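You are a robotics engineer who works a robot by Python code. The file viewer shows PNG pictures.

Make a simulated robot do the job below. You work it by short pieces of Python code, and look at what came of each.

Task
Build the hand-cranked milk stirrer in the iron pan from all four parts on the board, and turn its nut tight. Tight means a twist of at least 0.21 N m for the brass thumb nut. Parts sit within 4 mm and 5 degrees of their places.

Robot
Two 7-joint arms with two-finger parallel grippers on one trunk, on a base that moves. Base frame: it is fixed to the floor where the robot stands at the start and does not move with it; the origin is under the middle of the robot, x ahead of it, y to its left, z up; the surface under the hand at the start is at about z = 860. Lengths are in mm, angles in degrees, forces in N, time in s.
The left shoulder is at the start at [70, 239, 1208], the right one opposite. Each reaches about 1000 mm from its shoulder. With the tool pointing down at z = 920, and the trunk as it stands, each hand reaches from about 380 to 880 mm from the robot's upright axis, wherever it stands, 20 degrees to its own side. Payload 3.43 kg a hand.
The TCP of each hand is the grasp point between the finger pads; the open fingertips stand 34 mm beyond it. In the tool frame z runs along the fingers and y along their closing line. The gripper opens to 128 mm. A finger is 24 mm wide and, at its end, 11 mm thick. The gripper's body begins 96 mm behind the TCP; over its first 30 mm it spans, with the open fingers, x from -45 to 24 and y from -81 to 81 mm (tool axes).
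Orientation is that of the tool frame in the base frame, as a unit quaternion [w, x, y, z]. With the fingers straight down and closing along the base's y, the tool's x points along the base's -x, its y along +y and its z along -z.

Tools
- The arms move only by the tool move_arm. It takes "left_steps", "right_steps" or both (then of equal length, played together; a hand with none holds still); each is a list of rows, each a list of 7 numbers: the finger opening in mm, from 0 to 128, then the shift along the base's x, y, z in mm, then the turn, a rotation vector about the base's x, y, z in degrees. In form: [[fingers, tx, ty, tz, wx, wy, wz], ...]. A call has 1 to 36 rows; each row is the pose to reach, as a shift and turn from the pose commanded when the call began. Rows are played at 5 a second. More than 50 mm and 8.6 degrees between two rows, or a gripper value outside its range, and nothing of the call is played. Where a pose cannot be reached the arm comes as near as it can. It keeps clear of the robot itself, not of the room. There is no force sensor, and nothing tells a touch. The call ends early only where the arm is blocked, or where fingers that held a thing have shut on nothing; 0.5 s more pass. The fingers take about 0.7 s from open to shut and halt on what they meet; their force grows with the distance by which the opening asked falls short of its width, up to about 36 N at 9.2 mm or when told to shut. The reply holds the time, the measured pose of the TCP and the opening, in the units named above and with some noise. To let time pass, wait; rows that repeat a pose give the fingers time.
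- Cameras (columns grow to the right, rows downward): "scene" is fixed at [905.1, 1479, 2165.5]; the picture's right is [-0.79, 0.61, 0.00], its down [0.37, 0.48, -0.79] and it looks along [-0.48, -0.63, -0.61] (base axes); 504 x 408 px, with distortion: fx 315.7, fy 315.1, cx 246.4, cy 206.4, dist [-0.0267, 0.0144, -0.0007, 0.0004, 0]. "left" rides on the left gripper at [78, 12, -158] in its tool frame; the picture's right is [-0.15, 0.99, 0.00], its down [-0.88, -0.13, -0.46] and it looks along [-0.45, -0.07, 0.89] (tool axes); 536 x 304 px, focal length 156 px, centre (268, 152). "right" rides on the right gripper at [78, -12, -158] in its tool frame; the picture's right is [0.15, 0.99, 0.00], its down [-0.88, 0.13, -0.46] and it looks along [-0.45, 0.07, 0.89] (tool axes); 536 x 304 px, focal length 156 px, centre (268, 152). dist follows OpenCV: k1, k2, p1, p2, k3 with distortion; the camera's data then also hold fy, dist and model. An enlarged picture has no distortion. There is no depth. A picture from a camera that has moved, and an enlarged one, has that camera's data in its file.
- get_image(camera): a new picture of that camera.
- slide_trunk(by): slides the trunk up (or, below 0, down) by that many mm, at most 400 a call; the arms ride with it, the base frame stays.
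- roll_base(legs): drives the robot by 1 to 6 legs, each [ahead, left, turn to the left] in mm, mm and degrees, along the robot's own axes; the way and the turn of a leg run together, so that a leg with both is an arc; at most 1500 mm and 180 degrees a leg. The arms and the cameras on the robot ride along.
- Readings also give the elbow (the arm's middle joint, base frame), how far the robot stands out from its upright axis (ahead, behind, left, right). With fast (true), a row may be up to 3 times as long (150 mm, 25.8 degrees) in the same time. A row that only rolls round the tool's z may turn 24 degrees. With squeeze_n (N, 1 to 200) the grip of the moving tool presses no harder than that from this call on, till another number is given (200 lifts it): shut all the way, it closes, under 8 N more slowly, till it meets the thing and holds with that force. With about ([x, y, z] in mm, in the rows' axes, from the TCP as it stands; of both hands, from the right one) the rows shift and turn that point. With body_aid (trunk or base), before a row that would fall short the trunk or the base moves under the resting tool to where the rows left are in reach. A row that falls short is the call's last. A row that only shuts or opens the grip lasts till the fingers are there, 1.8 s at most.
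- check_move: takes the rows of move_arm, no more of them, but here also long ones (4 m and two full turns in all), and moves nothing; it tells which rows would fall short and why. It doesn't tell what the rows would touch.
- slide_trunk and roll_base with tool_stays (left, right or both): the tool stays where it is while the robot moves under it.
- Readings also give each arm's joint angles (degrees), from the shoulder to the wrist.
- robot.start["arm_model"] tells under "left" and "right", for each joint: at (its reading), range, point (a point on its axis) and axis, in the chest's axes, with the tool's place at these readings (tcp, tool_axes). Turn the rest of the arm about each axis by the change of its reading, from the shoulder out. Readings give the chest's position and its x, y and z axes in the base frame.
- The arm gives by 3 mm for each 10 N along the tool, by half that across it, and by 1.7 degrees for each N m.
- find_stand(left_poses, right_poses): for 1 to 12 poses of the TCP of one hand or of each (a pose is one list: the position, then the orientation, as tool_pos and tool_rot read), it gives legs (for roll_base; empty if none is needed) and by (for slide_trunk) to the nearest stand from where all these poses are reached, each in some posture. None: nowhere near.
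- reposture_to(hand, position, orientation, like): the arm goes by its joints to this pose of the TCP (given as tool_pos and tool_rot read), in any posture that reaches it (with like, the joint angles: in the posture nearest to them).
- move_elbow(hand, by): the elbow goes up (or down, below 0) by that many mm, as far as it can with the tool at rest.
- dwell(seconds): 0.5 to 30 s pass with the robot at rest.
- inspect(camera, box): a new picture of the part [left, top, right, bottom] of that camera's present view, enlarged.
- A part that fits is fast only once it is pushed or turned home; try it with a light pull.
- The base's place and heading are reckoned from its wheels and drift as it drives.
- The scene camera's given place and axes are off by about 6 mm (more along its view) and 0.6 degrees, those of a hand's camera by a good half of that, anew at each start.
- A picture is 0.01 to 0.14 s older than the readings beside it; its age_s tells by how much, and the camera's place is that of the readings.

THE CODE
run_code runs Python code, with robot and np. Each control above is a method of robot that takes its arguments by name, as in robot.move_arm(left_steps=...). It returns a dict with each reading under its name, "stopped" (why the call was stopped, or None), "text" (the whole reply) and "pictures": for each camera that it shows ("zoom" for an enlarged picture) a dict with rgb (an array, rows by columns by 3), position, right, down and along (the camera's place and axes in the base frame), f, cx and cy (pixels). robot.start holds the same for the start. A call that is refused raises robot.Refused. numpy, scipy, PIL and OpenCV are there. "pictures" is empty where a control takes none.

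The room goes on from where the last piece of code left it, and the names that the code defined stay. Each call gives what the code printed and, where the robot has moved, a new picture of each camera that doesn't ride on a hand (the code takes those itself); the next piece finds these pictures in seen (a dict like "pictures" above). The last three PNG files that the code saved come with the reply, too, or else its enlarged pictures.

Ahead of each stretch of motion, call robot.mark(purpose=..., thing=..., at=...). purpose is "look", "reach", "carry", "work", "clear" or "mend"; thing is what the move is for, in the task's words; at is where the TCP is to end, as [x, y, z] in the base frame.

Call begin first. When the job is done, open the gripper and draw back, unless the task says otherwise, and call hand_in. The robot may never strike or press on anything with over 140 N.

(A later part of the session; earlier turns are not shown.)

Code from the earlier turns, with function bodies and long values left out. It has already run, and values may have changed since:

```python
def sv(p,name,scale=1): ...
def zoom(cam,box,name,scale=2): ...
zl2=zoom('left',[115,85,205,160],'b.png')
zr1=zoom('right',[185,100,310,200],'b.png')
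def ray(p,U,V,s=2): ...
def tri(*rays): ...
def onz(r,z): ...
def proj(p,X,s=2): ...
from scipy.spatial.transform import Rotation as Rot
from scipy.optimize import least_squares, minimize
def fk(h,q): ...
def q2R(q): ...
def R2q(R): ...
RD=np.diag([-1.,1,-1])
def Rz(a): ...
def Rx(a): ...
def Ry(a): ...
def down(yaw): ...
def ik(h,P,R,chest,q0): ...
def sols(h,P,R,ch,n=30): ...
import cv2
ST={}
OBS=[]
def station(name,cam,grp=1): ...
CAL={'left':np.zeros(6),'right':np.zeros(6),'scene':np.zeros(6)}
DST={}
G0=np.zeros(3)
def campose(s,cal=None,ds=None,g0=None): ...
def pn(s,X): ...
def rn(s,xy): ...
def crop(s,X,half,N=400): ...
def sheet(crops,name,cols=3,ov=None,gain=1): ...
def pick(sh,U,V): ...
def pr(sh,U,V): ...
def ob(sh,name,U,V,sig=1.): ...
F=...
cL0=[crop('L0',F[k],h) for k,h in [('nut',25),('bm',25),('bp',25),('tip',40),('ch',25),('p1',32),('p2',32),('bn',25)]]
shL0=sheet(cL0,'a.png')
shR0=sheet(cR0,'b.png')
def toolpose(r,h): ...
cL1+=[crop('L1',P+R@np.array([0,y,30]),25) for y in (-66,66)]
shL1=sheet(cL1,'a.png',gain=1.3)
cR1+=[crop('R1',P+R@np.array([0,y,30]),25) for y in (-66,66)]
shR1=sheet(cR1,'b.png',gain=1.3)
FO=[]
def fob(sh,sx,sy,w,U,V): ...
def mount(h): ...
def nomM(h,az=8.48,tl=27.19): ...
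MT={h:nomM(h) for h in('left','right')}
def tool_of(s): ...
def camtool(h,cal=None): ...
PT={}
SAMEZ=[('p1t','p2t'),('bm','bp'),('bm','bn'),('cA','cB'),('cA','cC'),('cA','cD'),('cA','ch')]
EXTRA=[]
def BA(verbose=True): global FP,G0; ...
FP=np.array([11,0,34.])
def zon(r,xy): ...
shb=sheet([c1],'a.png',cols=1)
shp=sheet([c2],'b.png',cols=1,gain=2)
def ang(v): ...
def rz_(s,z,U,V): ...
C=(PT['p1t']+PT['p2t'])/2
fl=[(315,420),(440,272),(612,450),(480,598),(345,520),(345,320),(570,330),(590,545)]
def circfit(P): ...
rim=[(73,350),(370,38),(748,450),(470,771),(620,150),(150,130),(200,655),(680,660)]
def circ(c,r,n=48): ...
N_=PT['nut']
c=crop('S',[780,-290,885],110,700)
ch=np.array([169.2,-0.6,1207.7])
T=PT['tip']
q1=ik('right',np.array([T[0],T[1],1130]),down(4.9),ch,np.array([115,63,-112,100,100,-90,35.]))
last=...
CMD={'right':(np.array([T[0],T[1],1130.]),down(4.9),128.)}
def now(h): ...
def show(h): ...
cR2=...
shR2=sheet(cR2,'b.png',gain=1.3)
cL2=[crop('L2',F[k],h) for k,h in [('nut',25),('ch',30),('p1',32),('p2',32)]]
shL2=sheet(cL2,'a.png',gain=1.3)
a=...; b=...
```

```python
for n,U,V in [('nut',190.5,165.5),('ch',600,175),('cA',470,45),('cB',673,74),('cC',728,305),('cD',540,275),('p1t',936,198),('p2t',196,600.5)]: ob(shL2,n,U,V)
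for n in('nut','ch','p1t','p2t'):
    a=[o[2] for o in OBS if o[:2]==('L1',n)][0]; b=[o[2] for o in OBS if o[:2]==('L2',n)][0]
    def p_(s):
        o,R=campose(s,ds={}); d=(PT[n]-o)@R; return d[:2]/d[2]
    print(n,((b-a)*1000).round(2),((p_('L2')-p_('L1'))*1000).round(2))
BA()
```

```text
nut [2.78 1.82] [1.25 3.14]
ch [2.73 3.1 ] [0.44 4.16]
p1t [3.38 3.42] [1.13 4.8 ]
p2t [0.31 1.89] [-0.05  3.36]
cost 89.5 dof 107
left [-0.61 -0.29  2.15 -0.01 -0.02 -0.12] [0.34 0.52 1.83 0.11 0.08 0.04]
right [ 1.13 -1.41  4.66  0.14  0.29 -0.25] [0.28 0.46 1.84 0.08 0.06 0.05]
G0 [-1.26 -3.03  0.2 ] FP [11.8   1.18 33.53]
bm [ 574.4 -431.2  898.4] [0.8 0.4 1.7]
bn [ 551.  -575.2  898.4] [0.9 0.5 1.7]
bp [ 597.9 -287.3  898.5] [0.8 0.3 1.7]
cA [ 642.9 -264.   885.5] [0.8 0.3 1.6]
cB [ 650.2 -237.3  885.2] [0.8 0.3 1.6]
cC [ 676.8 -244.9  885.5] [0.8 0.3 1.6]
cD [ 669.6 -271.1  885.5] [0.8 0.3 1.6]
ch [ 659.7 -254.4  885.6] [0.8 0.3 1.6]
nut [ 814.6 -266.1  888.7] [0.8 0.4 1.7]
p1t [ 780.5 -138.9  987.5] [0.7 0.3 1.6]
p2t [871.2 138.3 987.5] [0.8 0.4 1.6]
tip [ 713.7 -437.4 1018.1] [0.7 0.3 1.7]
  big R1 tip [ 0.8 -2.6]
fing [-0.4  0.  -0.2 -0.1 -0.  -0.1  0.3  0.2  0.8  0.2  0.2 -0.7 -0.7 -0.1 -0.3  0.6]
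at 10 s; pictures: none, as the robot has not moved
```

```python
import inspect as _i
from scipy.interpolate import PchipInterpolator
def plan(h,wps,v=35,w=7,n=None,ease=1.5):
    """wps: list of (P,R,grip); smooth path from the commanded pose; returns list of (P,R,g)"""
    P0,R0_,g0=CMD[h]; W=[(P0,R0_,g0)]+[(np.array(p,float),r,g) for p,r,g in wps]
    Y=np.array([np.r_[p,np.degrees(Rot.from_matrix(r@R0_.T).as_rotvec()),g] for p,r,g in W])
    cost=lambda Y: np.maximum(np.maximum(np.linalg.norm(np.diff(Y[:,:3],axis=0),axis=1)/v,np.linalg.norm(np.diff(Y[:,3:6],axis=0),axis=1)/w),1e-6)
    s=np.r_[0,np.cumsum(cost(Y))]; D=PchipInterpolator(s,Y)(np.linspace(0,s[-1],600)); s=np.r_[0,np.cumsum(cost(D))]
    if n is None: n=int(np.ceil(s[-1]+ease))
    t=np.arange(n)+.5; sp=np.minimum(1,np.minimum(t,n-t)/ease); u=np.cumsum(sp)/sp.sum()*s[-1]
    O=np.array([np.interp(u,s,D[:,k]) for k in range(7)]).T
    return [(o[:3],Rot.from_rotvec(np.radians(o[3:6])).as_matrix()@R0_,o[6]) for o in O]
def rows(h,path):
    P0,R0_,_=CMD[h]
    return [[round(float(a),3) for a in np.r_[np.clip(g,0,128),p-P0,np.degrees(Rot.from_matrix(r@R0_.T).as_rotvec())]] for p,r,g in path]
LOG=[]
def go(right=None,left=None,check=False,**kw):
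    global last
    paths={h:p for h,p in(('right',right),('left',left)) if p}
    n=max(len(p) for p in paths.values()); paths={h:p+[p[-1]]*(n-len(p)) for h,p in paths.items()}
    a={h+'_steps':rows(h,p) for h,p in paths.items()}
    c=robot.check_move(**a)
    if check or 'every row is in reach' not in c['text']: print(n,'rows; CHECK ONLY:',c['text']); return False
    last=robot.move_arm(**a,**kw)
    for h,p in paths.items(): CMD[h]=p[-1]
    LOG.append((dict(CMD),{k:v for k,v in last.items() if k!='pictures'}))
    print('t',last['time_s'],'rows',n,'stopped:',last['stopped'])
    if last['stopped']: print(last['text'])
    for h in paths:
        P,R=toolpose(last,h)
        print(h,'cmd',CMD[h][0].round(1),'read-cmd',(P-CMD[h][0]).round(1),np.degrees(Rot.from_matrix(R@CMD[h][1].T).as_rotvec()).round(2),'grip',last[h+'_grip_width'],'q',last[h+'_joint angles'],'elbow',last[h+'_elbow'])
    return not last['stopped']
CMD['left']=(np.array([889.3,110.2,1200.5]),down(0.15),128.)
C=(PT['p1t']+PT['p2t'])/2
RL=Rz(-55)@Ry(-55)@RD
PLW=np.array([C[0]+215*np.cos(np.radians(115)),C[1]+215*np.sin(np.radians(115)),1080])
print(ik('left',PLW,RL,ch,np.array(last['left_joint angles'])))
T=PT['tip']
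pl=plan('left',[(PLW,RL,128)])
prr=plan('right',[([T[0]-.5,T[1],985],down(4.9),44)],n=len(pl))
robot.mark(purpose='reach',thing='paddle shaft',at=[float(T[0]),float(T[1]),985])
go(right=prr,left=pl)
show('right');show('left')
station('R3','right');station('L3','left')
sv(ST['L3']['pic'],'l.png',2)
P,R=tool_of('R3')
cR3=[crop('R3',X,h) for X,h in [(T-[0,0,10],20),(P+R@[0,-23,30],22),(P+R@[0,23,30],22),(PT['ch'],25),(PT['nut'],25)]]
shR3=sheet(cR3,'b.png',gain=1.3); sv(ST['R3']['pic'],'r.png',2)
```

```text
(array([ 65.,  65., -58., 127.,  83., -49.,   5.]), 0.0, array([ 428.,  617., 1137.]))
t 13.8 rows 13 stopped: None
right cmd [ 713.2 -437.4  985. ] read-cmd [ 1.3 -0.3  0.6] [0.11 0.   0.03] grip 43.1 q [106.6, 66.8, -109.4, 106.6, 95.0, -84.1, 33.6] elbow [426.3, -619.1, 1255.4]
left cmd [ 735.   194.6 1080. ] read-cmd [-3.3  4.1  0.6] [-0.02 -0.02  0.08] grip 127.9 q [69.1, 67.1, -62.5, 128.4, 83.7, -46.5, 5.9] elbow [419.7, 623.7, 1150.5]
right [ 715.41 -437.38  984.56] yaw 4.91 z axis [-0.0005 -0.0001 -1.    ]
  minus cmd [ 2.18 -0.   -0.44] [-0.    0.03  0.01]
left [ 731.5   198.57 1081.71] yaw -54.65 z axis [ 0.4722 -0.6675 -0.5758]
  minus cmd [-3.46  4.01  1.71] [0.11 0.11 0.3 ]
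at 14 s; pictures: scene, l.png, b.png, r.png
```

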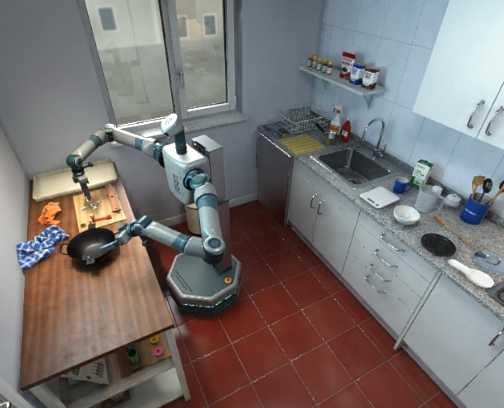

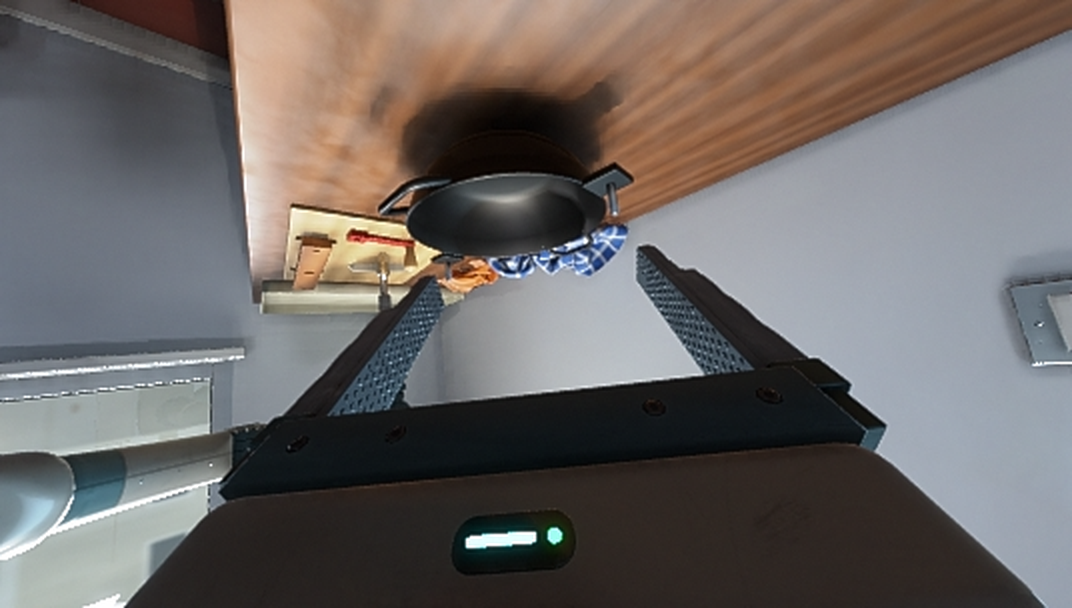

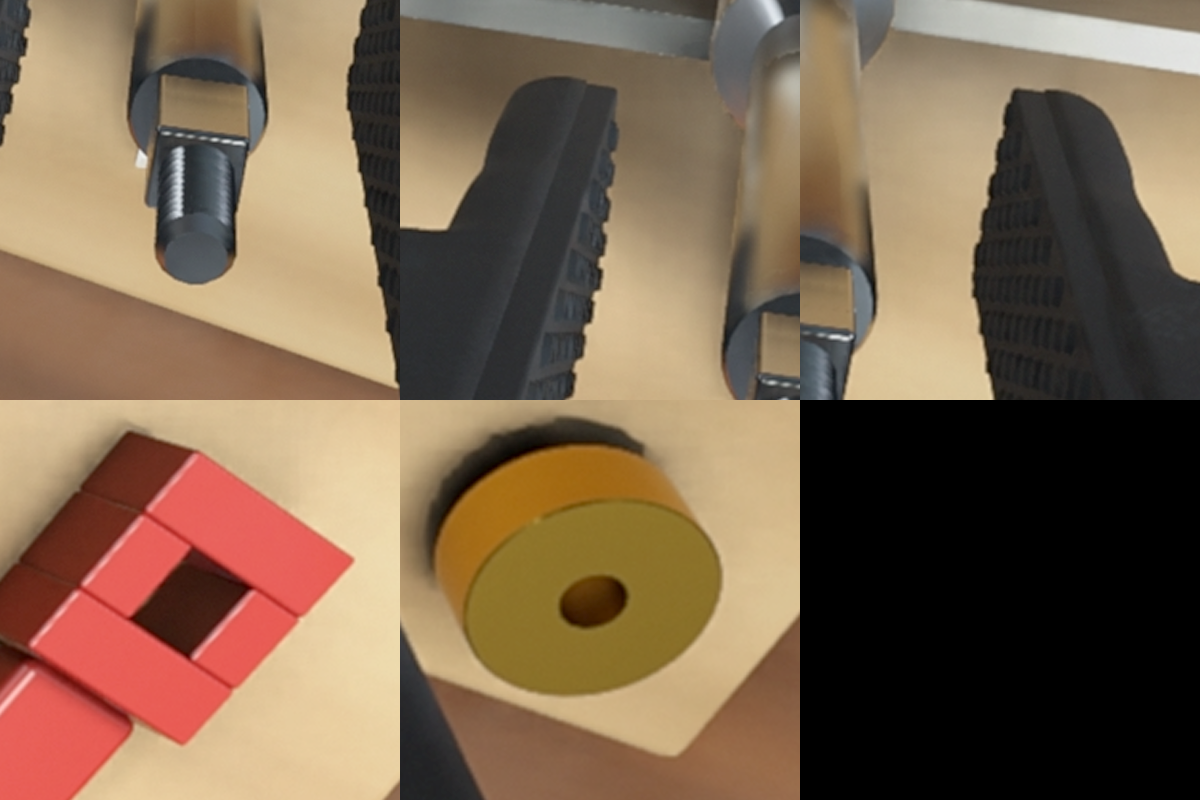

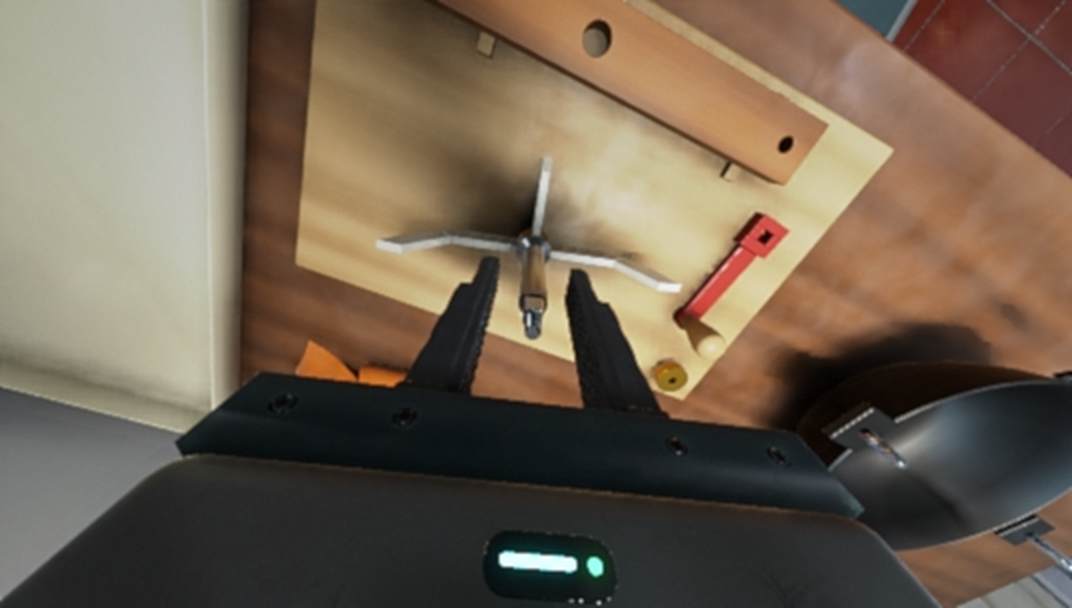

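```python
CMD['left']=(CMD['left'][0]+[-3.4,4,1],CMD['left'][1],128.)
for h in MT: MT[h]=(np.array([77.5,11.55 if h=='left' else -11.55,-158.]),MT[h][1])
def BA(verbose=True):
    global G0,FP
    names=[n for n in sorted(set(o[1] for o in OBS)) if len([o for o in OBS if o[1]==n])>1]
    sts=sorted(set(o[0] for o in OBS))
    for n in names:
        if n not in PT: PT[n]=tri(*[rn(o[0],o[2]) for o in OBS if o[1]==n])[0]
    x0=np.r_[CAL['left'],CAL['right'],CAL['scene'],G0,FP,np.concatenate([DST.get(s,np.zeros(6)) for s in sts]),np.concatenate([PT[n] for n in names])]
    def un(x):
        cal=dict(left=x[:6],right=x[6:12],scene=x[12:18]); g=x[18:21]; fp=x[21:24]
        ds={s:x[24+6*i:30+6*i] for i,s in enumerate(sts)}; k=24+6*len(sts)
        return cal,g,fp,ds,{n:x[k+3*i:k+3*i+3] for i,n in enumerate(names)}
    ob_=[o for o in OBS if o[1] in names]
    def f(x):
        cal,g,fp,ds,pt=un(x); cp={s:campose(s,cal,ds,g) for s in sts}; r=[]
        for s,n,xy,sg in ob_:
            o,R=cp[s]; d=(pt[n]-o)@R; r+=list((d[:2]/d[2]-xy)/(sg*(0.0005 if ST[s]['cam']!='scene' else 0.0002)))
        ct={h:camtool(h,cal) for h in('left','right')}
        for h,sx,sy,w,xy in FO:
            o,R=ct[h]; d=(np.array([sx*fp[0],sy*(w/2+fp[1]),fp[2]])-o)@R; r+=list((d[:2]/d[2]-xy)/0.001)
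        for h in('left','right'): r+=list(cal[h][:3]/np.array([2.5,2.5,4]))+list(cal[h][3:]/.3)
        r+=list(cal['scene'][:3]/6)+list(cal['scene'][3:]/.6)
        r+=list(g/np.array([3,3,.2]))+list((fp-np.array([11.5,.5,34]))/np.array([2,1.5,.5]))
        for s in sts: r+=list(ds[s][:3]/.8)+list(ds[s][3:]/.1)
        for a,b in SAMEZ:
            if a in pt and b in pt: r.append((pt[a][2]-pt[b][2])/.15)
        r.append((np.linalg.norm(pt['p1t']-pt['p2t'])-np.linalg.norm(pt['bp']-pt['bn']))/.2)
        r+=list((pt['bm']-(pt['bp']+pt['bn'])/2)/.15)
        for e in EXTRA: r+=list(e(pt))
        return np.array(r)
    s=least_squares(f,x0,loss='soft_l1',f_scale=2.,max_nfev=25)
    cal,G0,FP,ds,pt=un(s.x); CAL.update(cal);DST.update(ds);PT.update(pt)
    sd=un(np.sqrt(np.diag(np.linalg.inv(s.jac.T@s.jac))))
    print('cost',round(2*s.cost,1),'dof',len(s.fun)-len(x0))
    for i,o in enumerate(ob_):
        e=s.fun[2*i:2*i+2]
        if np.abs(e).max()>2.5: print('  big',o[0],o[1],e.round(1))
    if verbose:
        for h in('left','right'): print(h,CAL[h].round(2),sd[0][h].round(2))
        print('G0',G0.round(2),'FP',FP.round(2))
        for n in names: print(n,PT[n].round(1),sd[4][n].round(1))
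        print('fing',s.fun[2*len(ob_):2*len(ob_)+2*len(FO)].round(1))
def vtool(s):
    o,R=campose(s); ot,Rt=camtool(ST[s]['cam']); Rw=R@Rt.T; return o-Rw@ot,Rw
def vshow(s):
    P,R=vtool(s); h=ST[s]['cam']; print(s,'seen tool',P.round(2),'minus cmd',(P-CMD[h][0]).round(2),np.degrees(Rot.from_matrix(R@CMD[h][1].T).as_rotvec()).round(2)); return P,R
for n,U,V in [('tip',195.5,257),('ch',191,602),('cA',196,451),('cB',354,560),('cC',184,746),('cD',30,646),('nut',593,601)]: ob(shR3,n,U,V)
fob(shR3,1,-1,43.1,616,88);fob(shR3,1,1,43.1,1014,89)
cc=[crop('R3',PT[k]-[0,0,dz],h) for k,h,dz in [('bm',20,0),('bp',20,0),('p1t',30,10)]]+[crop('L3',PT[k]-[0,0,dz],h) for k,h,dz in [('p1t',30,14),('p2t',30,14),('ch',30,0)]]
sh3=sheet(cc,'a.png',gain=1.3)
```

```text
at 14 s; pictures: a.png
```

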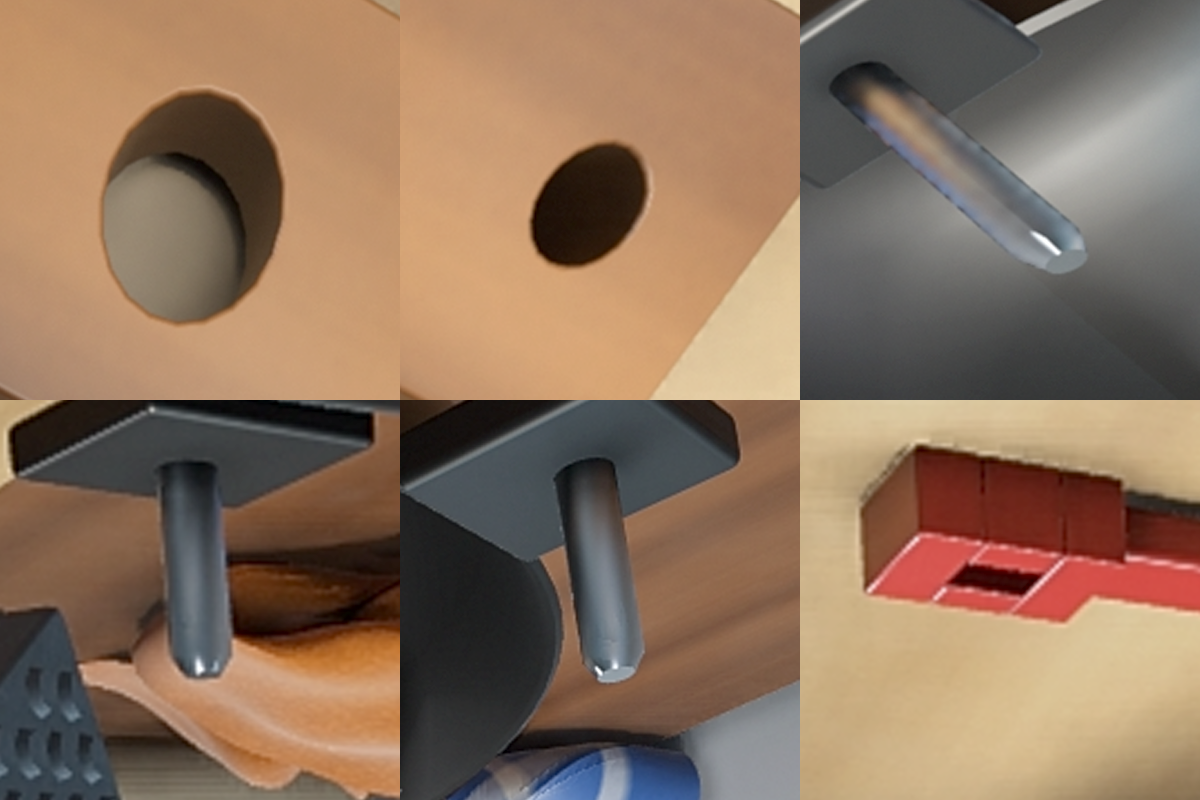

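```python
for n,U,V in [('bm',193,206.5),('bp',589,205),('p1t',1066,262),('p1t',201,675),('p2t',615,675),('ch',993,579),('cA',866,595),('cB',919,533),('cD',1068,623)]: ob(sh3,n,U,V)
BA(); P,R=vshow('R3'); print('tip in tool',((PT['tip']-P)@R).round(2))
vshow('L3');
```

```text
cost 73.9 dof 143
left [-0.24 -1.24  2.68 -0.07 -0.02 -0.12] [0.34 0.47 0.73 0.11 0.08 0.06]
right [ 0.93 -2.32  5.62  0.1   0.25 -0.24] [0.32 0.43 0.76 0.1  0.08 0.06]
G0 [-0.94 -2.34  0.17] FP [11.77  1.   33.95]
bm [ 574.3 -431.7  896.5] [0.6 0.5 0.8]
bn [ 550.9 -575.8  896.5] [0.7 0.7 0.8]
bp [ 597.9 -287.6  896.5] [0.6 0.5 0.8]
cA [ 643.  -264.3  883.5] [0.6 0.4 0.7]
cB [ 650.3 -237.5  883.2] [0.6 0.4 0.7]
cC [ 676.9 -245.   883.6] [0.6 0.4 0.7]
cD [ 669.7 -271.3  883.5] [0.6 0.4 0.7]
ch [ 659.8 -254.7  883.6] [0.6 0.4 0.7]
nut [ 815.  -266.4  886.7] [0.6 0.5 0.8]
p1t [ 780.6 -138.8  985.9] [0.5 0.4 0.7]
p2t [871.5 138.8 985.9] [0.6 0.5 0.7]
tip [ 713.8 -437.8 1016.5] [0.5 0.5 0.8]
fing [-0.3 -0.  -0.1 -0.4 -0.1 -0.1  0.4  0.3  0.4  0.4 -0.5 -0.9 -0.7 -0.2 -0.2  1.   0.4  0.3  0.5 -0.4]
R3 seen tool [ 714.61 -437.62  984.46] minus cmd [ 1.38 -0.24 -0.54] [0.05 0.11 0.01]
tip in tool [  0.89  -0.05 -32.02]
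L3 seen tool [ 731.91  199.01 1081.83] minus cmd [0.35 0.45 0.83] [0.04 0.12 0.29]
at 14 s; pictures: none, as the robot has not moved
```

```python
def grip(h,g,**kw): return go(**{h:[(CMD[h][0],CMD[h][1],g)]},**kw)
grip('right',0)
station('R4','right'); cA_=crop('R4',PT['tip']-[0,0,10],20)
C=(PT['p1t']+PT['p2t'])/2
if 11<last['right_grip_width']<18:
    P0=CMD['right'][0]; tx,ty=C[0]-.4,C[1]+.2
    path=plan('right',[(P0+[0,0,50],down(4.9),0),([735,-355,1118],down(3),0),([805,-85,1130],down(-3),0),([tx,ty,1085],down(-5),0),([tx,ty,995],down(-5),0)],v=32,ease=2.5)
    for p in path: print(p[0].round(0),end=' ')
    robot.mark(purpose='carry',thing='paddle shaft',at=[float(tx),float(ty),979])
    go(right=path)
    station('R5','right');station('L5','left')
    P,R=tool_of('R5'); tp=P+[0,0,32]
    cc=[cA_,crop('R5',tp-[0,0,10],20),crop('L5',tp-[0,0,10],30)]+[crop(s,PT[k]-[0,0,12],30) for s in('R5','L5') for k in('p1t','p2t')]+[crop('R5',PT['nut'],25),crop('L5',P-[0,0,70],60)]
    sh5=sheet(cc,'a.png',gain=1.3); sv(ST['R5']['pic'],'r.png',2)
```

```text
t 14.3 rows 1 stopped: None
right cmd [ 713.2 -437.4  985. ] read-cmd [ 1.1 -0.6  0.7] [0.   0.   0.03] grip 15.4 q [106.6, 66.8, -109.4, 106.6, 94.9, -84.2, 33.6] elbow [426.3, -619.1, 1255.4]
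[ 713. -437.  991.] [ 713. -437. 1010.] [ 713. -437. 1042.] [ 717. -424. 1070.] [ 722. -403. 1093.] [ 729. -377. 1110.] [ 737. -348. 1119.] [ 745. -318. 1122.] [ 753. -288. 1124.] [ 761. -257. 1126.] [ 769. -227. 1127.] [ 777. -196. 1128.] [ 784. -166. 1129.] [ 792. -135. 1130.] [ 800. -105. 1130.] [ 808.  -74. 1129.] [ 815.  -45. 1121.] [ 821.  -17. 1107.] [ 826.    0. 1083.] [ 826.    0. 1052.] [ 826.    0. 1020.] [ 826.    0. 1001.] [826.   0. 995.] t 19.8 rows 23 stopped: None
right cmd [825.7   0.2 995. ] read-cmd [-0.2  0.5 -2.6] [ 0.24  0.22 -0.16] grip 15.4 q [101.8, 11.0, -105.7, 79.0, 104.2, -79.2, 70.3] elbow [655.7, -289.8, 1288.2]
at 20 s; pictures: scene, a.png, r.png
```

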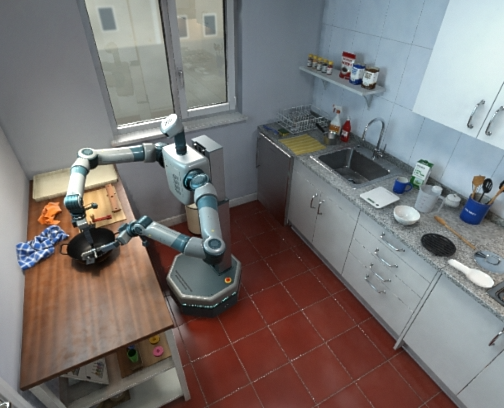

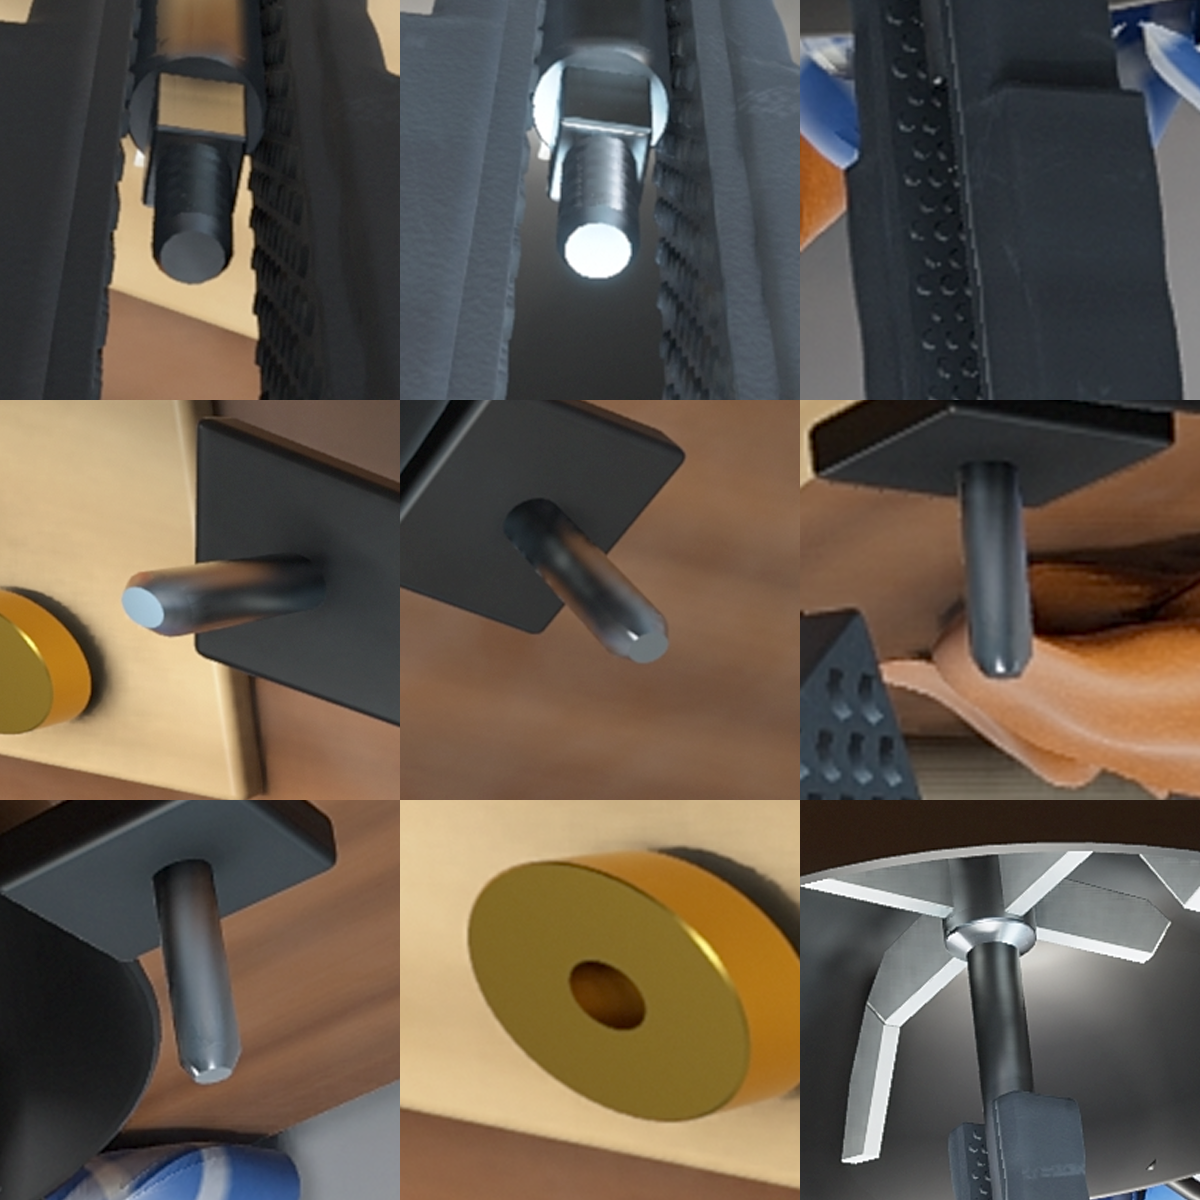

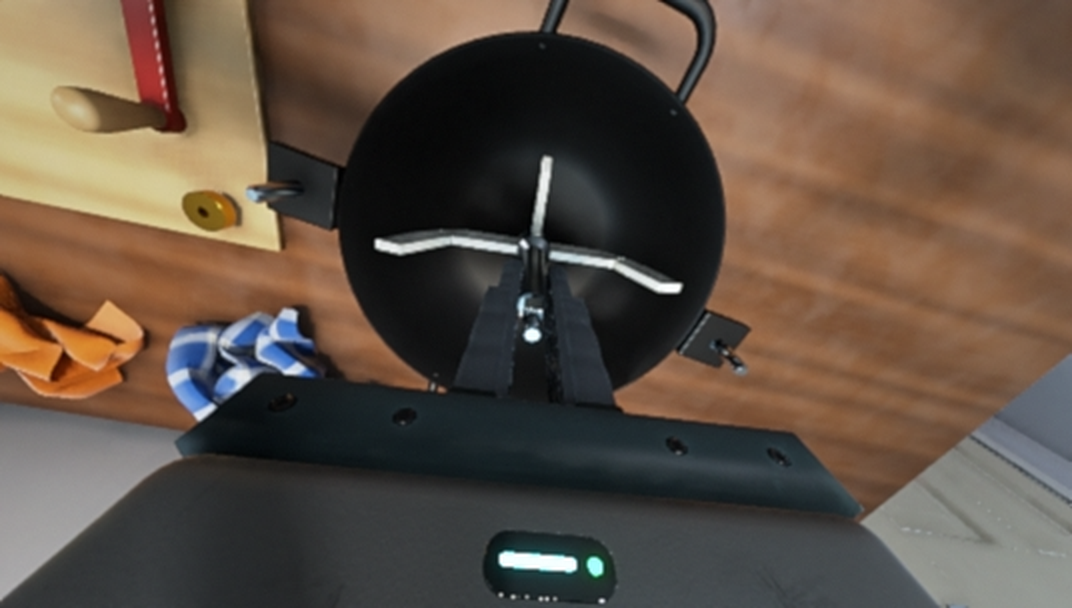

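```python
for n,U,V in [('p1t',143,607),('p2t',648,647),('p1t',1002,674),('p2t',211,1076),('nut',607,994.5)]: ob(sh5,n,U,V)
BA(False); P,R=vshow('R5')
def intool(sh,U,V,z):
    s,xy=pick(sh,U,V); o,Rt=camtool(ST[s]['cam']); d=Rt@np.r_[xy,1]; return o+d*(z-o[2])/d[2]
t0=intool(shR3,195.5,257,-32);t1=intool(sh5,191.5,256,-32);t2=intool(sh5,598,250.5,-32);print(t0.round(2),t1.round(2),t2.round(2))
C=(PT['p1t']+PT['p2t'])/2; print('C',C.round(2),'tip',(P+R@t2).round(2),'foot',(P+R@(t2+[0,0,146])).round(2))
for nm,uv in(('hub',(990.5,933)),('shaft',(1006,1085))): print(nm,zon(pr(sh5,*uv),C))
```

```text
cost 77.9 dof 153
R5 seen tool [827.71   0.86 992.67] minus cmd [ 2.05  0.66 -2.33] [ 0.04  0.32 -0.17]
[  0.78  -0.05 -32.  ] [  0.7   -0.37 -32.  ] [  0.48  -0.2  -32.  ]
C [825.91   0.13 985.92] tip [ 827.4     0.68 1024.67] foot [826.59   0.78 878.67]
hub (np.float64(900.5), 1.5)
shaft (np.float64(948.9), 1.1)
at 20 s; pictures: none, as the robot has not moved
```

```python
P0,R0c,_=CMD['right']
go(right=plan('right',[(P0+[-1.3,-.6,-15.5],Ry(-.3)@R0c,0)],n=4))
station('R6','right');station('L6','left')
P,R=tool_of('R6')
cc=[crop('R6',P+[0,0,22],20)]+[crop('R6',PT[k]-[0,0,12],30) for k in('p1t','p2t')]+[crop('R6',PT['nut'],25),crop('L6',PT['p2t']-[0,0,12],30),crop('L6',P-[0,0,60],50)]
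sh6=sheet(cc,'a.png',gain=1.3)
```

```text
t 21.3 rows 4 stopped: None
right cmd [824.4  -0.4 979.5] read-cmd [ 0.6 -0.5  0.1] [-0.24  0.08 -0.16] grip 15.4 q [100.9, 11.1, -106.2, 79.9, 102.8, -78.3, 71.2] elbow [653.2, -287.8, 1280.4]
at 21 s; pictures: scene, a.png
```

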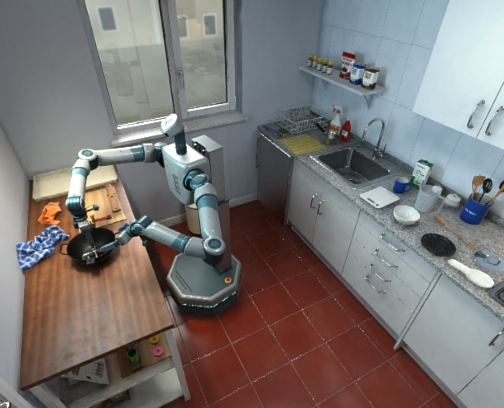

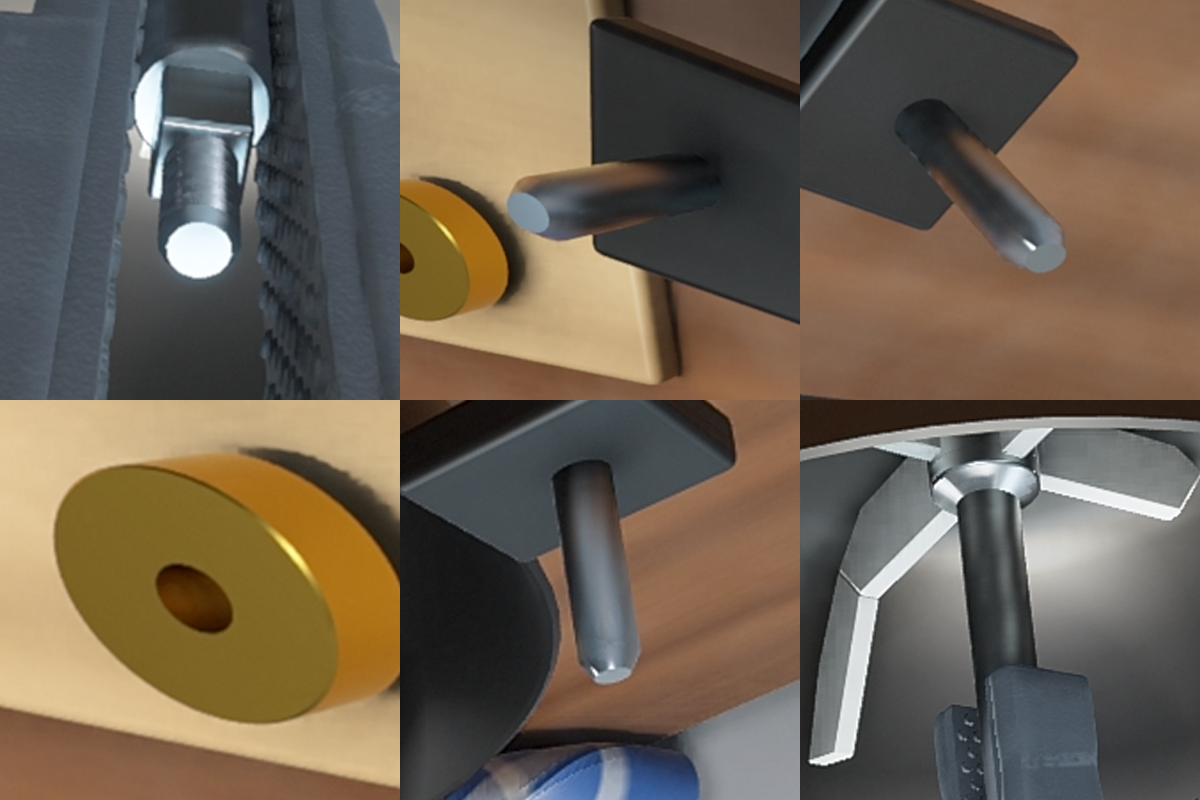

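```python
def loc(s):
    ob_=[o for o in OBS if o[0]==s and o[1] in PT]
    def f(x):
        o,R=campose(s,ds={s:x}); r=[]
        for _,n,xy,sg in ob_:
            d=(PT[n]-o)@R; r+=list((d[:2]/d[2]-xy)/(sg*.0007))
        return np.r_[r,x[:3]/.8,x[3:]/.1]
    sol=least_squares(f,np.zeros(6)); DST[s]=sol.x; print(s,'res',sol.fun[:-6].round(1)); return vshow(s)
for n,U,V in [('p1t',528.5,212),('p2t',1045.5,258),('nut',194,598),('p2t',612,677)]: ob(sh6,n,U,V)
P,R=loc('R6');loc('L6')
t3=intool(sh6,198,250,-32);print(t3.round(2))
print('C',C.round(2),'tip',(P+R@t3).round(2),'foot',(P+R@(t3+[0,0,146])).round(2))
print(zon(pr(sh6,985.5,487),C))
```

```text
R6 res [-0.3  0.6  0.2 -0.4  0.3 -0.5]
R6 seen tool [825.65  -0.48 979.58] minus cmd [ 1.3  -0.08  0.08] [-0.31  0.24 -0.16]
L6 res [ 0. -0.]
L6 seen tool [ 731.19  200.35 1082.2 ] minus cmd [-0.37  1.79  1.2 ] [0.06 0.12 0.26]
[  0.44  -0.31 -32.  ]
C [825.91   0.13 985.92] tip [ 825.15   -0.58 1011.58] foot [825.31  -1.37 865.58]
(np.float64(889.3), 1.1)
at 21 s; pictures: none, as the robot has not moved
```

```python
P0,R0c,_=CMD['right']; P1=P0+[.6,1.1,-.5]; R1_=Rx(.15)@R0c
go(right=[(P1,R1_,0),(P1,R1_,0)])
robot.mark(purpose='clear',thing='paddle shaft',at=[float(P1[0]),float(P1[1]),1065])
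grip('right',40)
station('R7','right');station('L7','left')
P,R=tool_of('R7')
cc=[crop('R7',P+[0,0,22],20)]+[crop('R7',PT[k]-[0,0,12],30) for k in('p1t','p2t')]+[crop('R7',PT['nut'],25),crop('L7',PT['p2t']-[0,0,12],30),crop('L7',P-[0,0,60],50)]
sh7=sheet(cc,'a.png',gain=1.3)
```

```text
t 21.8 rows 2 stopped: None
right cmd [825.    0.7 979. ] read-cmd [0.6 0.2 0.3] [-0.16 -0.04 -0.16] grip 15.4 q [100.9, 11.1, -106.1, 80.0, 102.7, -78.0, 71.4] elbow [656.2, -291.2, 1278.5]
t 22.9 rows 1 stopped: None
right cmd [825.    0.7 979. ] read-cmd [0.3 0.8 1.5] [-0.16  0.07 -0.04] grip 40.6 q [100.9, 11.1, -106.1, 79.8, 102.7, -78.2, 71.2] elbow [656.2, -291.2, 1278.5]
at 23 s; pictures: scene, a.png
```

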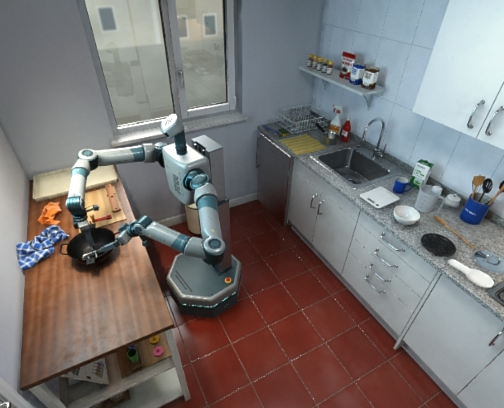

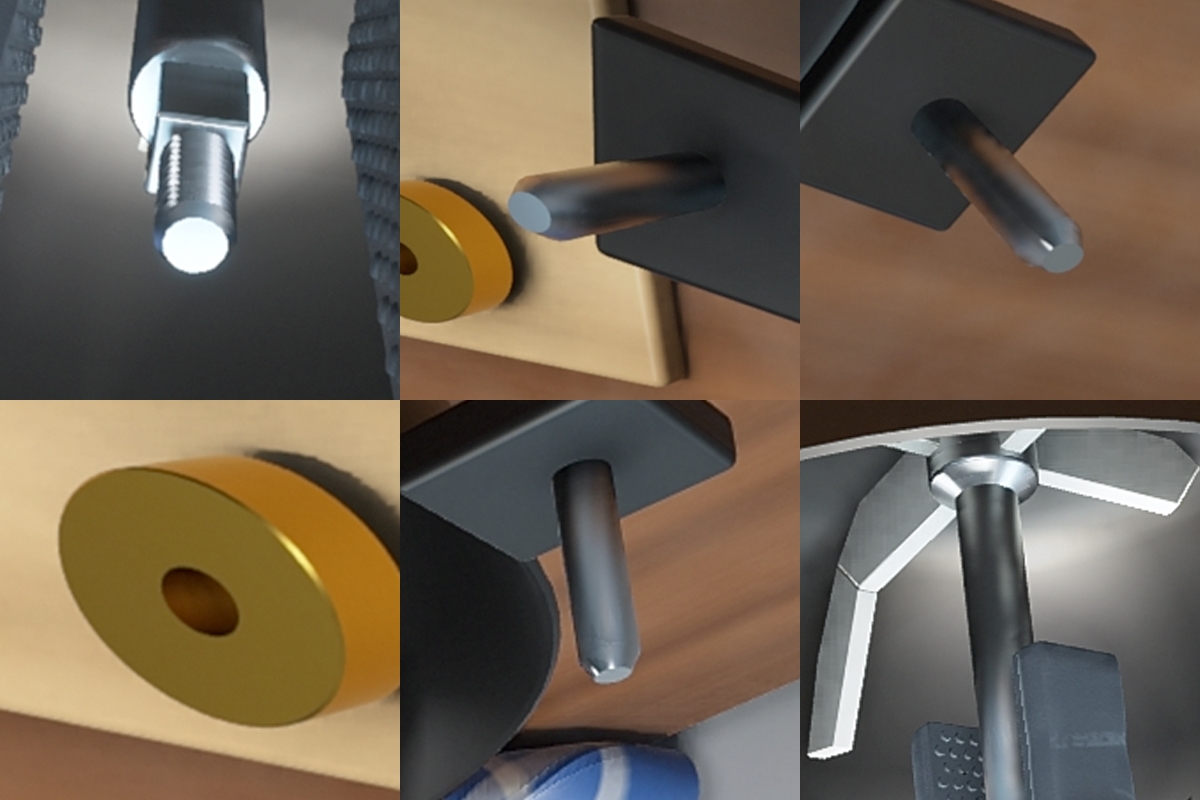

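```python
for n,U,V in [('p1t',530,212.5),('p2t',1063,257.5),('nut',200,601),('p2t',612,675.5),('tip2',195,245)]: ob(sh7,n,U,V)
loc('R7');loc('L7')
print(zon(pr(sh7,984,482),C),onz(pr(sh7,195,245),1010.5))
B=PT['bm']; ba=ang(PT['bp']-PT['bn']); RB=Rz(ba); print(ba)
inb=lambda X:((X-B)@RB).round(1)
c1=tri(pr(shR1,1195,92),pr(shR0,1186,124),pr(shL0,1066,10)); print('corner',c1,inb(c1[0]))
print('bottom',zon(pr(shL0,1185,13),c1[0]),zon(pr(shR0,1167,68),c1[0]))
print('other edge',inb(onz(pr(shR1,846,356),B[2])))
p=ST['R3']['pic']
for uv in[(477,50),(490,57),(721,172),(732,179)]: print('batten',inb(onz(rz_('R3',p,*uv),876)))
```

```text
R7 res [-0.   0.1 -0.2  0.   0.1 -0.2]
R7 seen tool [826.42   0.71 979.82] minus cmd [1.46 0.01 0.82] [-0.22  0.08 -0.16]
L7 res [ 0. -0.]
L7 seen tool [ 731.23  200.41 1082.25] minus cmd [-0.32  1.84  1.25] [0.05 0.12 0.27]
(np.float64(888.3), 0.0) [ 826.2    0.3 1010.5]
80.74
corner (array([ 580.4, -265.8,  896.4]), [0.1, 0.2, 0.2]) [164.8  20.5  -0.1]
bottom (np.float64(878.8), 0.3) (np.float64(878.9), 0.2)
other edge [136. -21.  -0.]
batten [-69.5 -30.8 -20.5]
batten [-60.4 -31.  -20.5]
batten [127.1 -28.6 -20.5]
batten [138.2 -29.3 -20.5]
at 23 s; pictures: none, as the robot has not moved
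```

```python
OFF=np.array([1.4,0,0])
G=B+RB@[-28,0,0]; G[2]=911.5; G=G-OFF
P0=CMD['right'][0]
path=plan('right',[(P0+[0,0,68],down(-5),50),([795,-60,1078],down(6),60),([600,-410,1020],down(72),70),(G+[0,0,55],down(ba),70),(G,down(ba),70)],v=40,ease=2)
for p in path: print(p[0].round(0),end=' ')
robot.mark(purpose='reach',thing='wooden bridge',at=[float(a) for a in G])
go(right=path)
station('R8','right');station('L8','left')
cc=[crop('R8',PT['bm'],30),crop('R8',PT['bn'],30),crop('R8',PT['ch'],30),crop('L8',[826,0,995],25)]+[crop('L8',PT[k]-[0,0,12],30) for k in('p1t','p2t')]
sh8=sheet(cc,'a.png',gain=1.3); sv(ST['R8']['pic'],'r.png',2)
```

```text
[825.   1. 989.] [ 825.    1. 1017.] [ 823.   -3. 1055.] [ 809.  -33. 1072.] [ 792.  -67. 1078.] [ 774. -101. 1077.] [ 756. -134. 1075.] [ 738. -168. 1072.] [ 720. -202. 1069.] [ 701. -235. 1064.] [ 683. -268. 1058.] [ 664. -301. 1052.] [ 645. -334. 1044.] [ 627. -366. 1035.] [ 608. -397. 1025.] [ 589. -427. 1010.] [ 573. -452.  986.] [ 568. -459.  950.] [ 568. -459.  921.] [ 568. -459.  912.] t 28.1 rows 20 stopped: None
right cmd [ 568.2 -459.4  911.5] read-cmd [-0.4  2.  -0.8] [-0.17 -0.15  0.02] grip 69.8 q [96.8, 85.1, -107.9, 128.6, 83.1, -81.0, -36.6] elbow [302.4, -664.8, 1206.4]
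at 28 s; pictures: scene, a.png, r.png
```

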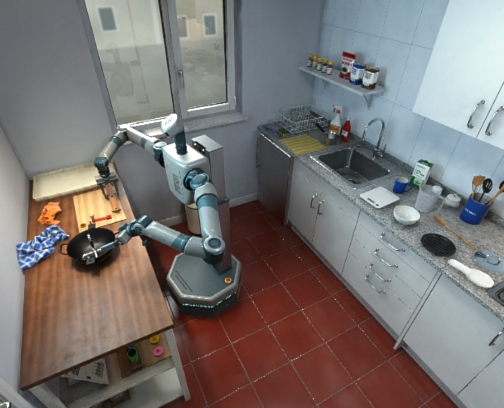

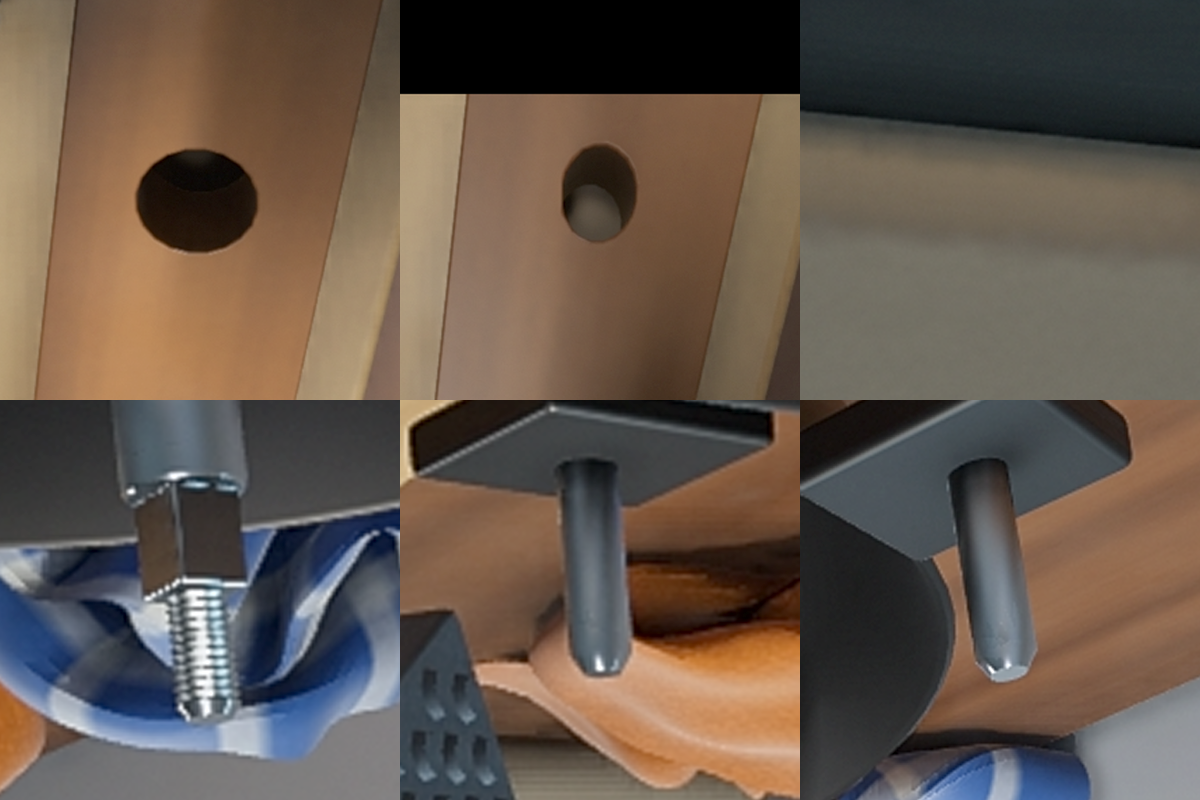

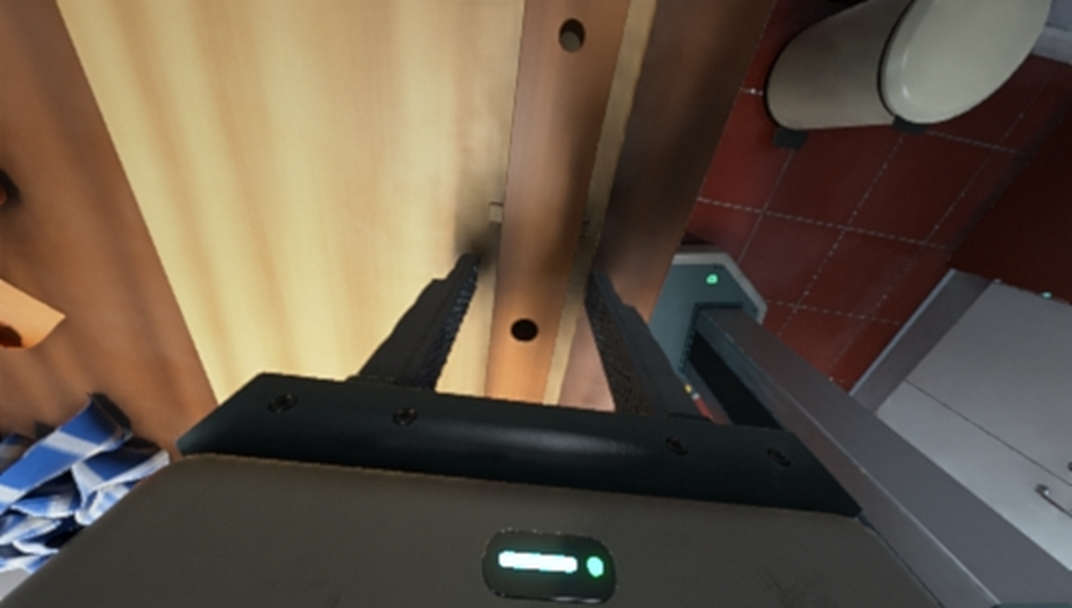

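```python
for n,U,V in [('bm',197,201),('bn',599,192.5),('tip2',210,718),('p1t',602,672),('p2t',1008,674.5)]: ob(sh8,n,U,V)
EXTRA.append(lambda pt:[(pt['tip2'][2]-1010.5)/1.] if 'tip2' in pt else [0])
BA(); P,R=vshow('R8')
hm=(PT['bm']-P)@R; hn=(PT['bn']-P)@R; print('holes in tool',hm.round(2),hn.round(2))
C=(PT['p1t']+PT['p2t'])/2; pa=ang(PT['p2t']-PT['p1t']); print(C,pa)
if abs(hm[1])<2:
    grip('right',0)
    if 37<last['right_grip_width']<44:
        H=C-down(pa)@[hm[0],0,0]-[.7,.3,0]; H[2]=1050
        P0=CMD['right'][0]
        path=plan('right',[(P0+[0,0,50],down(ba),0),([600,-405,1035],down(ba-1),0),([775,-105,1072],down(pa+1),0),(H+[0,0,14],down(pa),0),(H,down(pa),0)],v=32,ease=3)
        for p in path: print(p[0].round(0),end=' ')
        robot.mark(purpose='carry',thing='wooden bridge',at=[float(H[0]),float(H[1]),986])
        go(right=path)
        station('R9','right');station('L9','left')
        P,R=tool_of('R9')
        cc=[crop('R9',P+R@hm,30),crop('R9',P+R@hn,30),crop('R9',PT['nut'],30),crop('L9',[826,0,1015],35)]+[crop('L9',PT[k]+[0,0,20],45) for k in('p1t','p2t')]
        sh9=sheet(cc,'a.png',gain=1.3); sv(ST['R9']['pic'],'r.png',2); sv(ST['L9']['pic'],'l.png',2)
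```

```text
cost 87.6 dof 179
left [-0.19 -1.44  2.66 -0.13 -0.03 -0.16] [0.29 0.39 0.58 0.09 0.07 0.06]
right [ 0.79 -2.2   5.67  0.14  0.29 -0.26] [0.26 0.36 0.55 0.09 0.07 0.05]
G0 [-1.04 -2.3   0.16] FP [11.76  1.   33.95]
bm [ 574.3 -431.7  896.6] [0.4 0.4 0.5]
bn [ 550.9 -575.9  896.6] [0.5 0.5 0.5]
bp [ 597.8 -287.7  896.6] [0.4 0.4 0.5]
cA [ 642.9 -264.4  883.6] [0.4 0.3 0.5]
cB [ 650.2 -237.5  883.2] [0.4 0.3 0.5]
cC [ 676.8 -245.   883.6] [0.4 0.3 0.5]
cD [ 669.6 -271.4  883.6] [0.4 0.3 0.5]
ch [ 659.7 -254.7  883.7] [0.4 0.3 0.5]
nut [ 814.9 -266.4  886.9] [0.4 0.4 0.5]
p1t [ 780.5 -138.8  985.9] [0.3 0.3 0.4]
p2t [871.3 138.9 986. ] [0.4 0.4 0.4]
tip [ 713.7 -437.8 1016.7] [0.4 0.4 0.5]
tip2 [ 826.     0.3 1010.8] [0.4 0.3 0.5]
fing [-0.3 -0.2 -0.1 -0.6 -0.1  0.2  0.3  0.5  0.4  0.1 -0.6 -1.1 -0.7 -0.  -0.1  1.1  0.5  0.2  0.6 -0.4]
R8 seen tool [ 568.62 -457.54  911.27] minus cmd [ 0.38  1.82 -0.23] [-0.26 -0.04 -0.06]
holes in tool [-26.44  -1.44  14.53] [119.6   -1.66  15.19]
[825.87562606   0.04215587 985.93738094] 71.89
t 28.9 rows 1 stopped: None
right cmd [ 568.2 -459.4  911.5] read-cmd [-0.5  1.9 -0.8] [-0.16  0.01  0.02] grip 41.3 q [96.8, 85.1, -107.8, 128.5, 83.2, -81.0, -36.7] elbow [302.4, -664.8, 1206.4]
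[ 568. -459.  917.] [ 568. -459.  933.] [ 568. -459.  959.] [ 573. -451.  989.] [ 583. -434. 1014.] [ 596. -411. 1032.] [ 612. -385. 1041.] [ 628. -358. 1048.] [ 644. -331. 1053.] [ 660. -304. 1058.] [ 676. -276. 1062.] [ 692. -249. 1065.] [ 709. -222. 1067.] [ 725. -194. 1069.] [ 741. -166. 1071.] [ 756. -139. 1072.] [ 772. -111. 1072.] [ 787.  -83. 1072.] [ 802.  -54. 1070.] [ 814.  -31. 1067.] [ 817.  -25. 1055.] [ 817.  -25. 1050.] t 34.6 rows 22 stopped: None
right cmd [ 817.   -25.4 1050. ] read-cmd [ 1.2 -0.9  1.5] [-0.16  0.03  0.13] grip 41.3 q [103.7, 15.1, -99.1, 82.2, 103.6, -86.5, -6.4] elbow [644.5, -318.2, 1299.0]
at 35 s; pictures: scene, a.png, r.png, l.png
```

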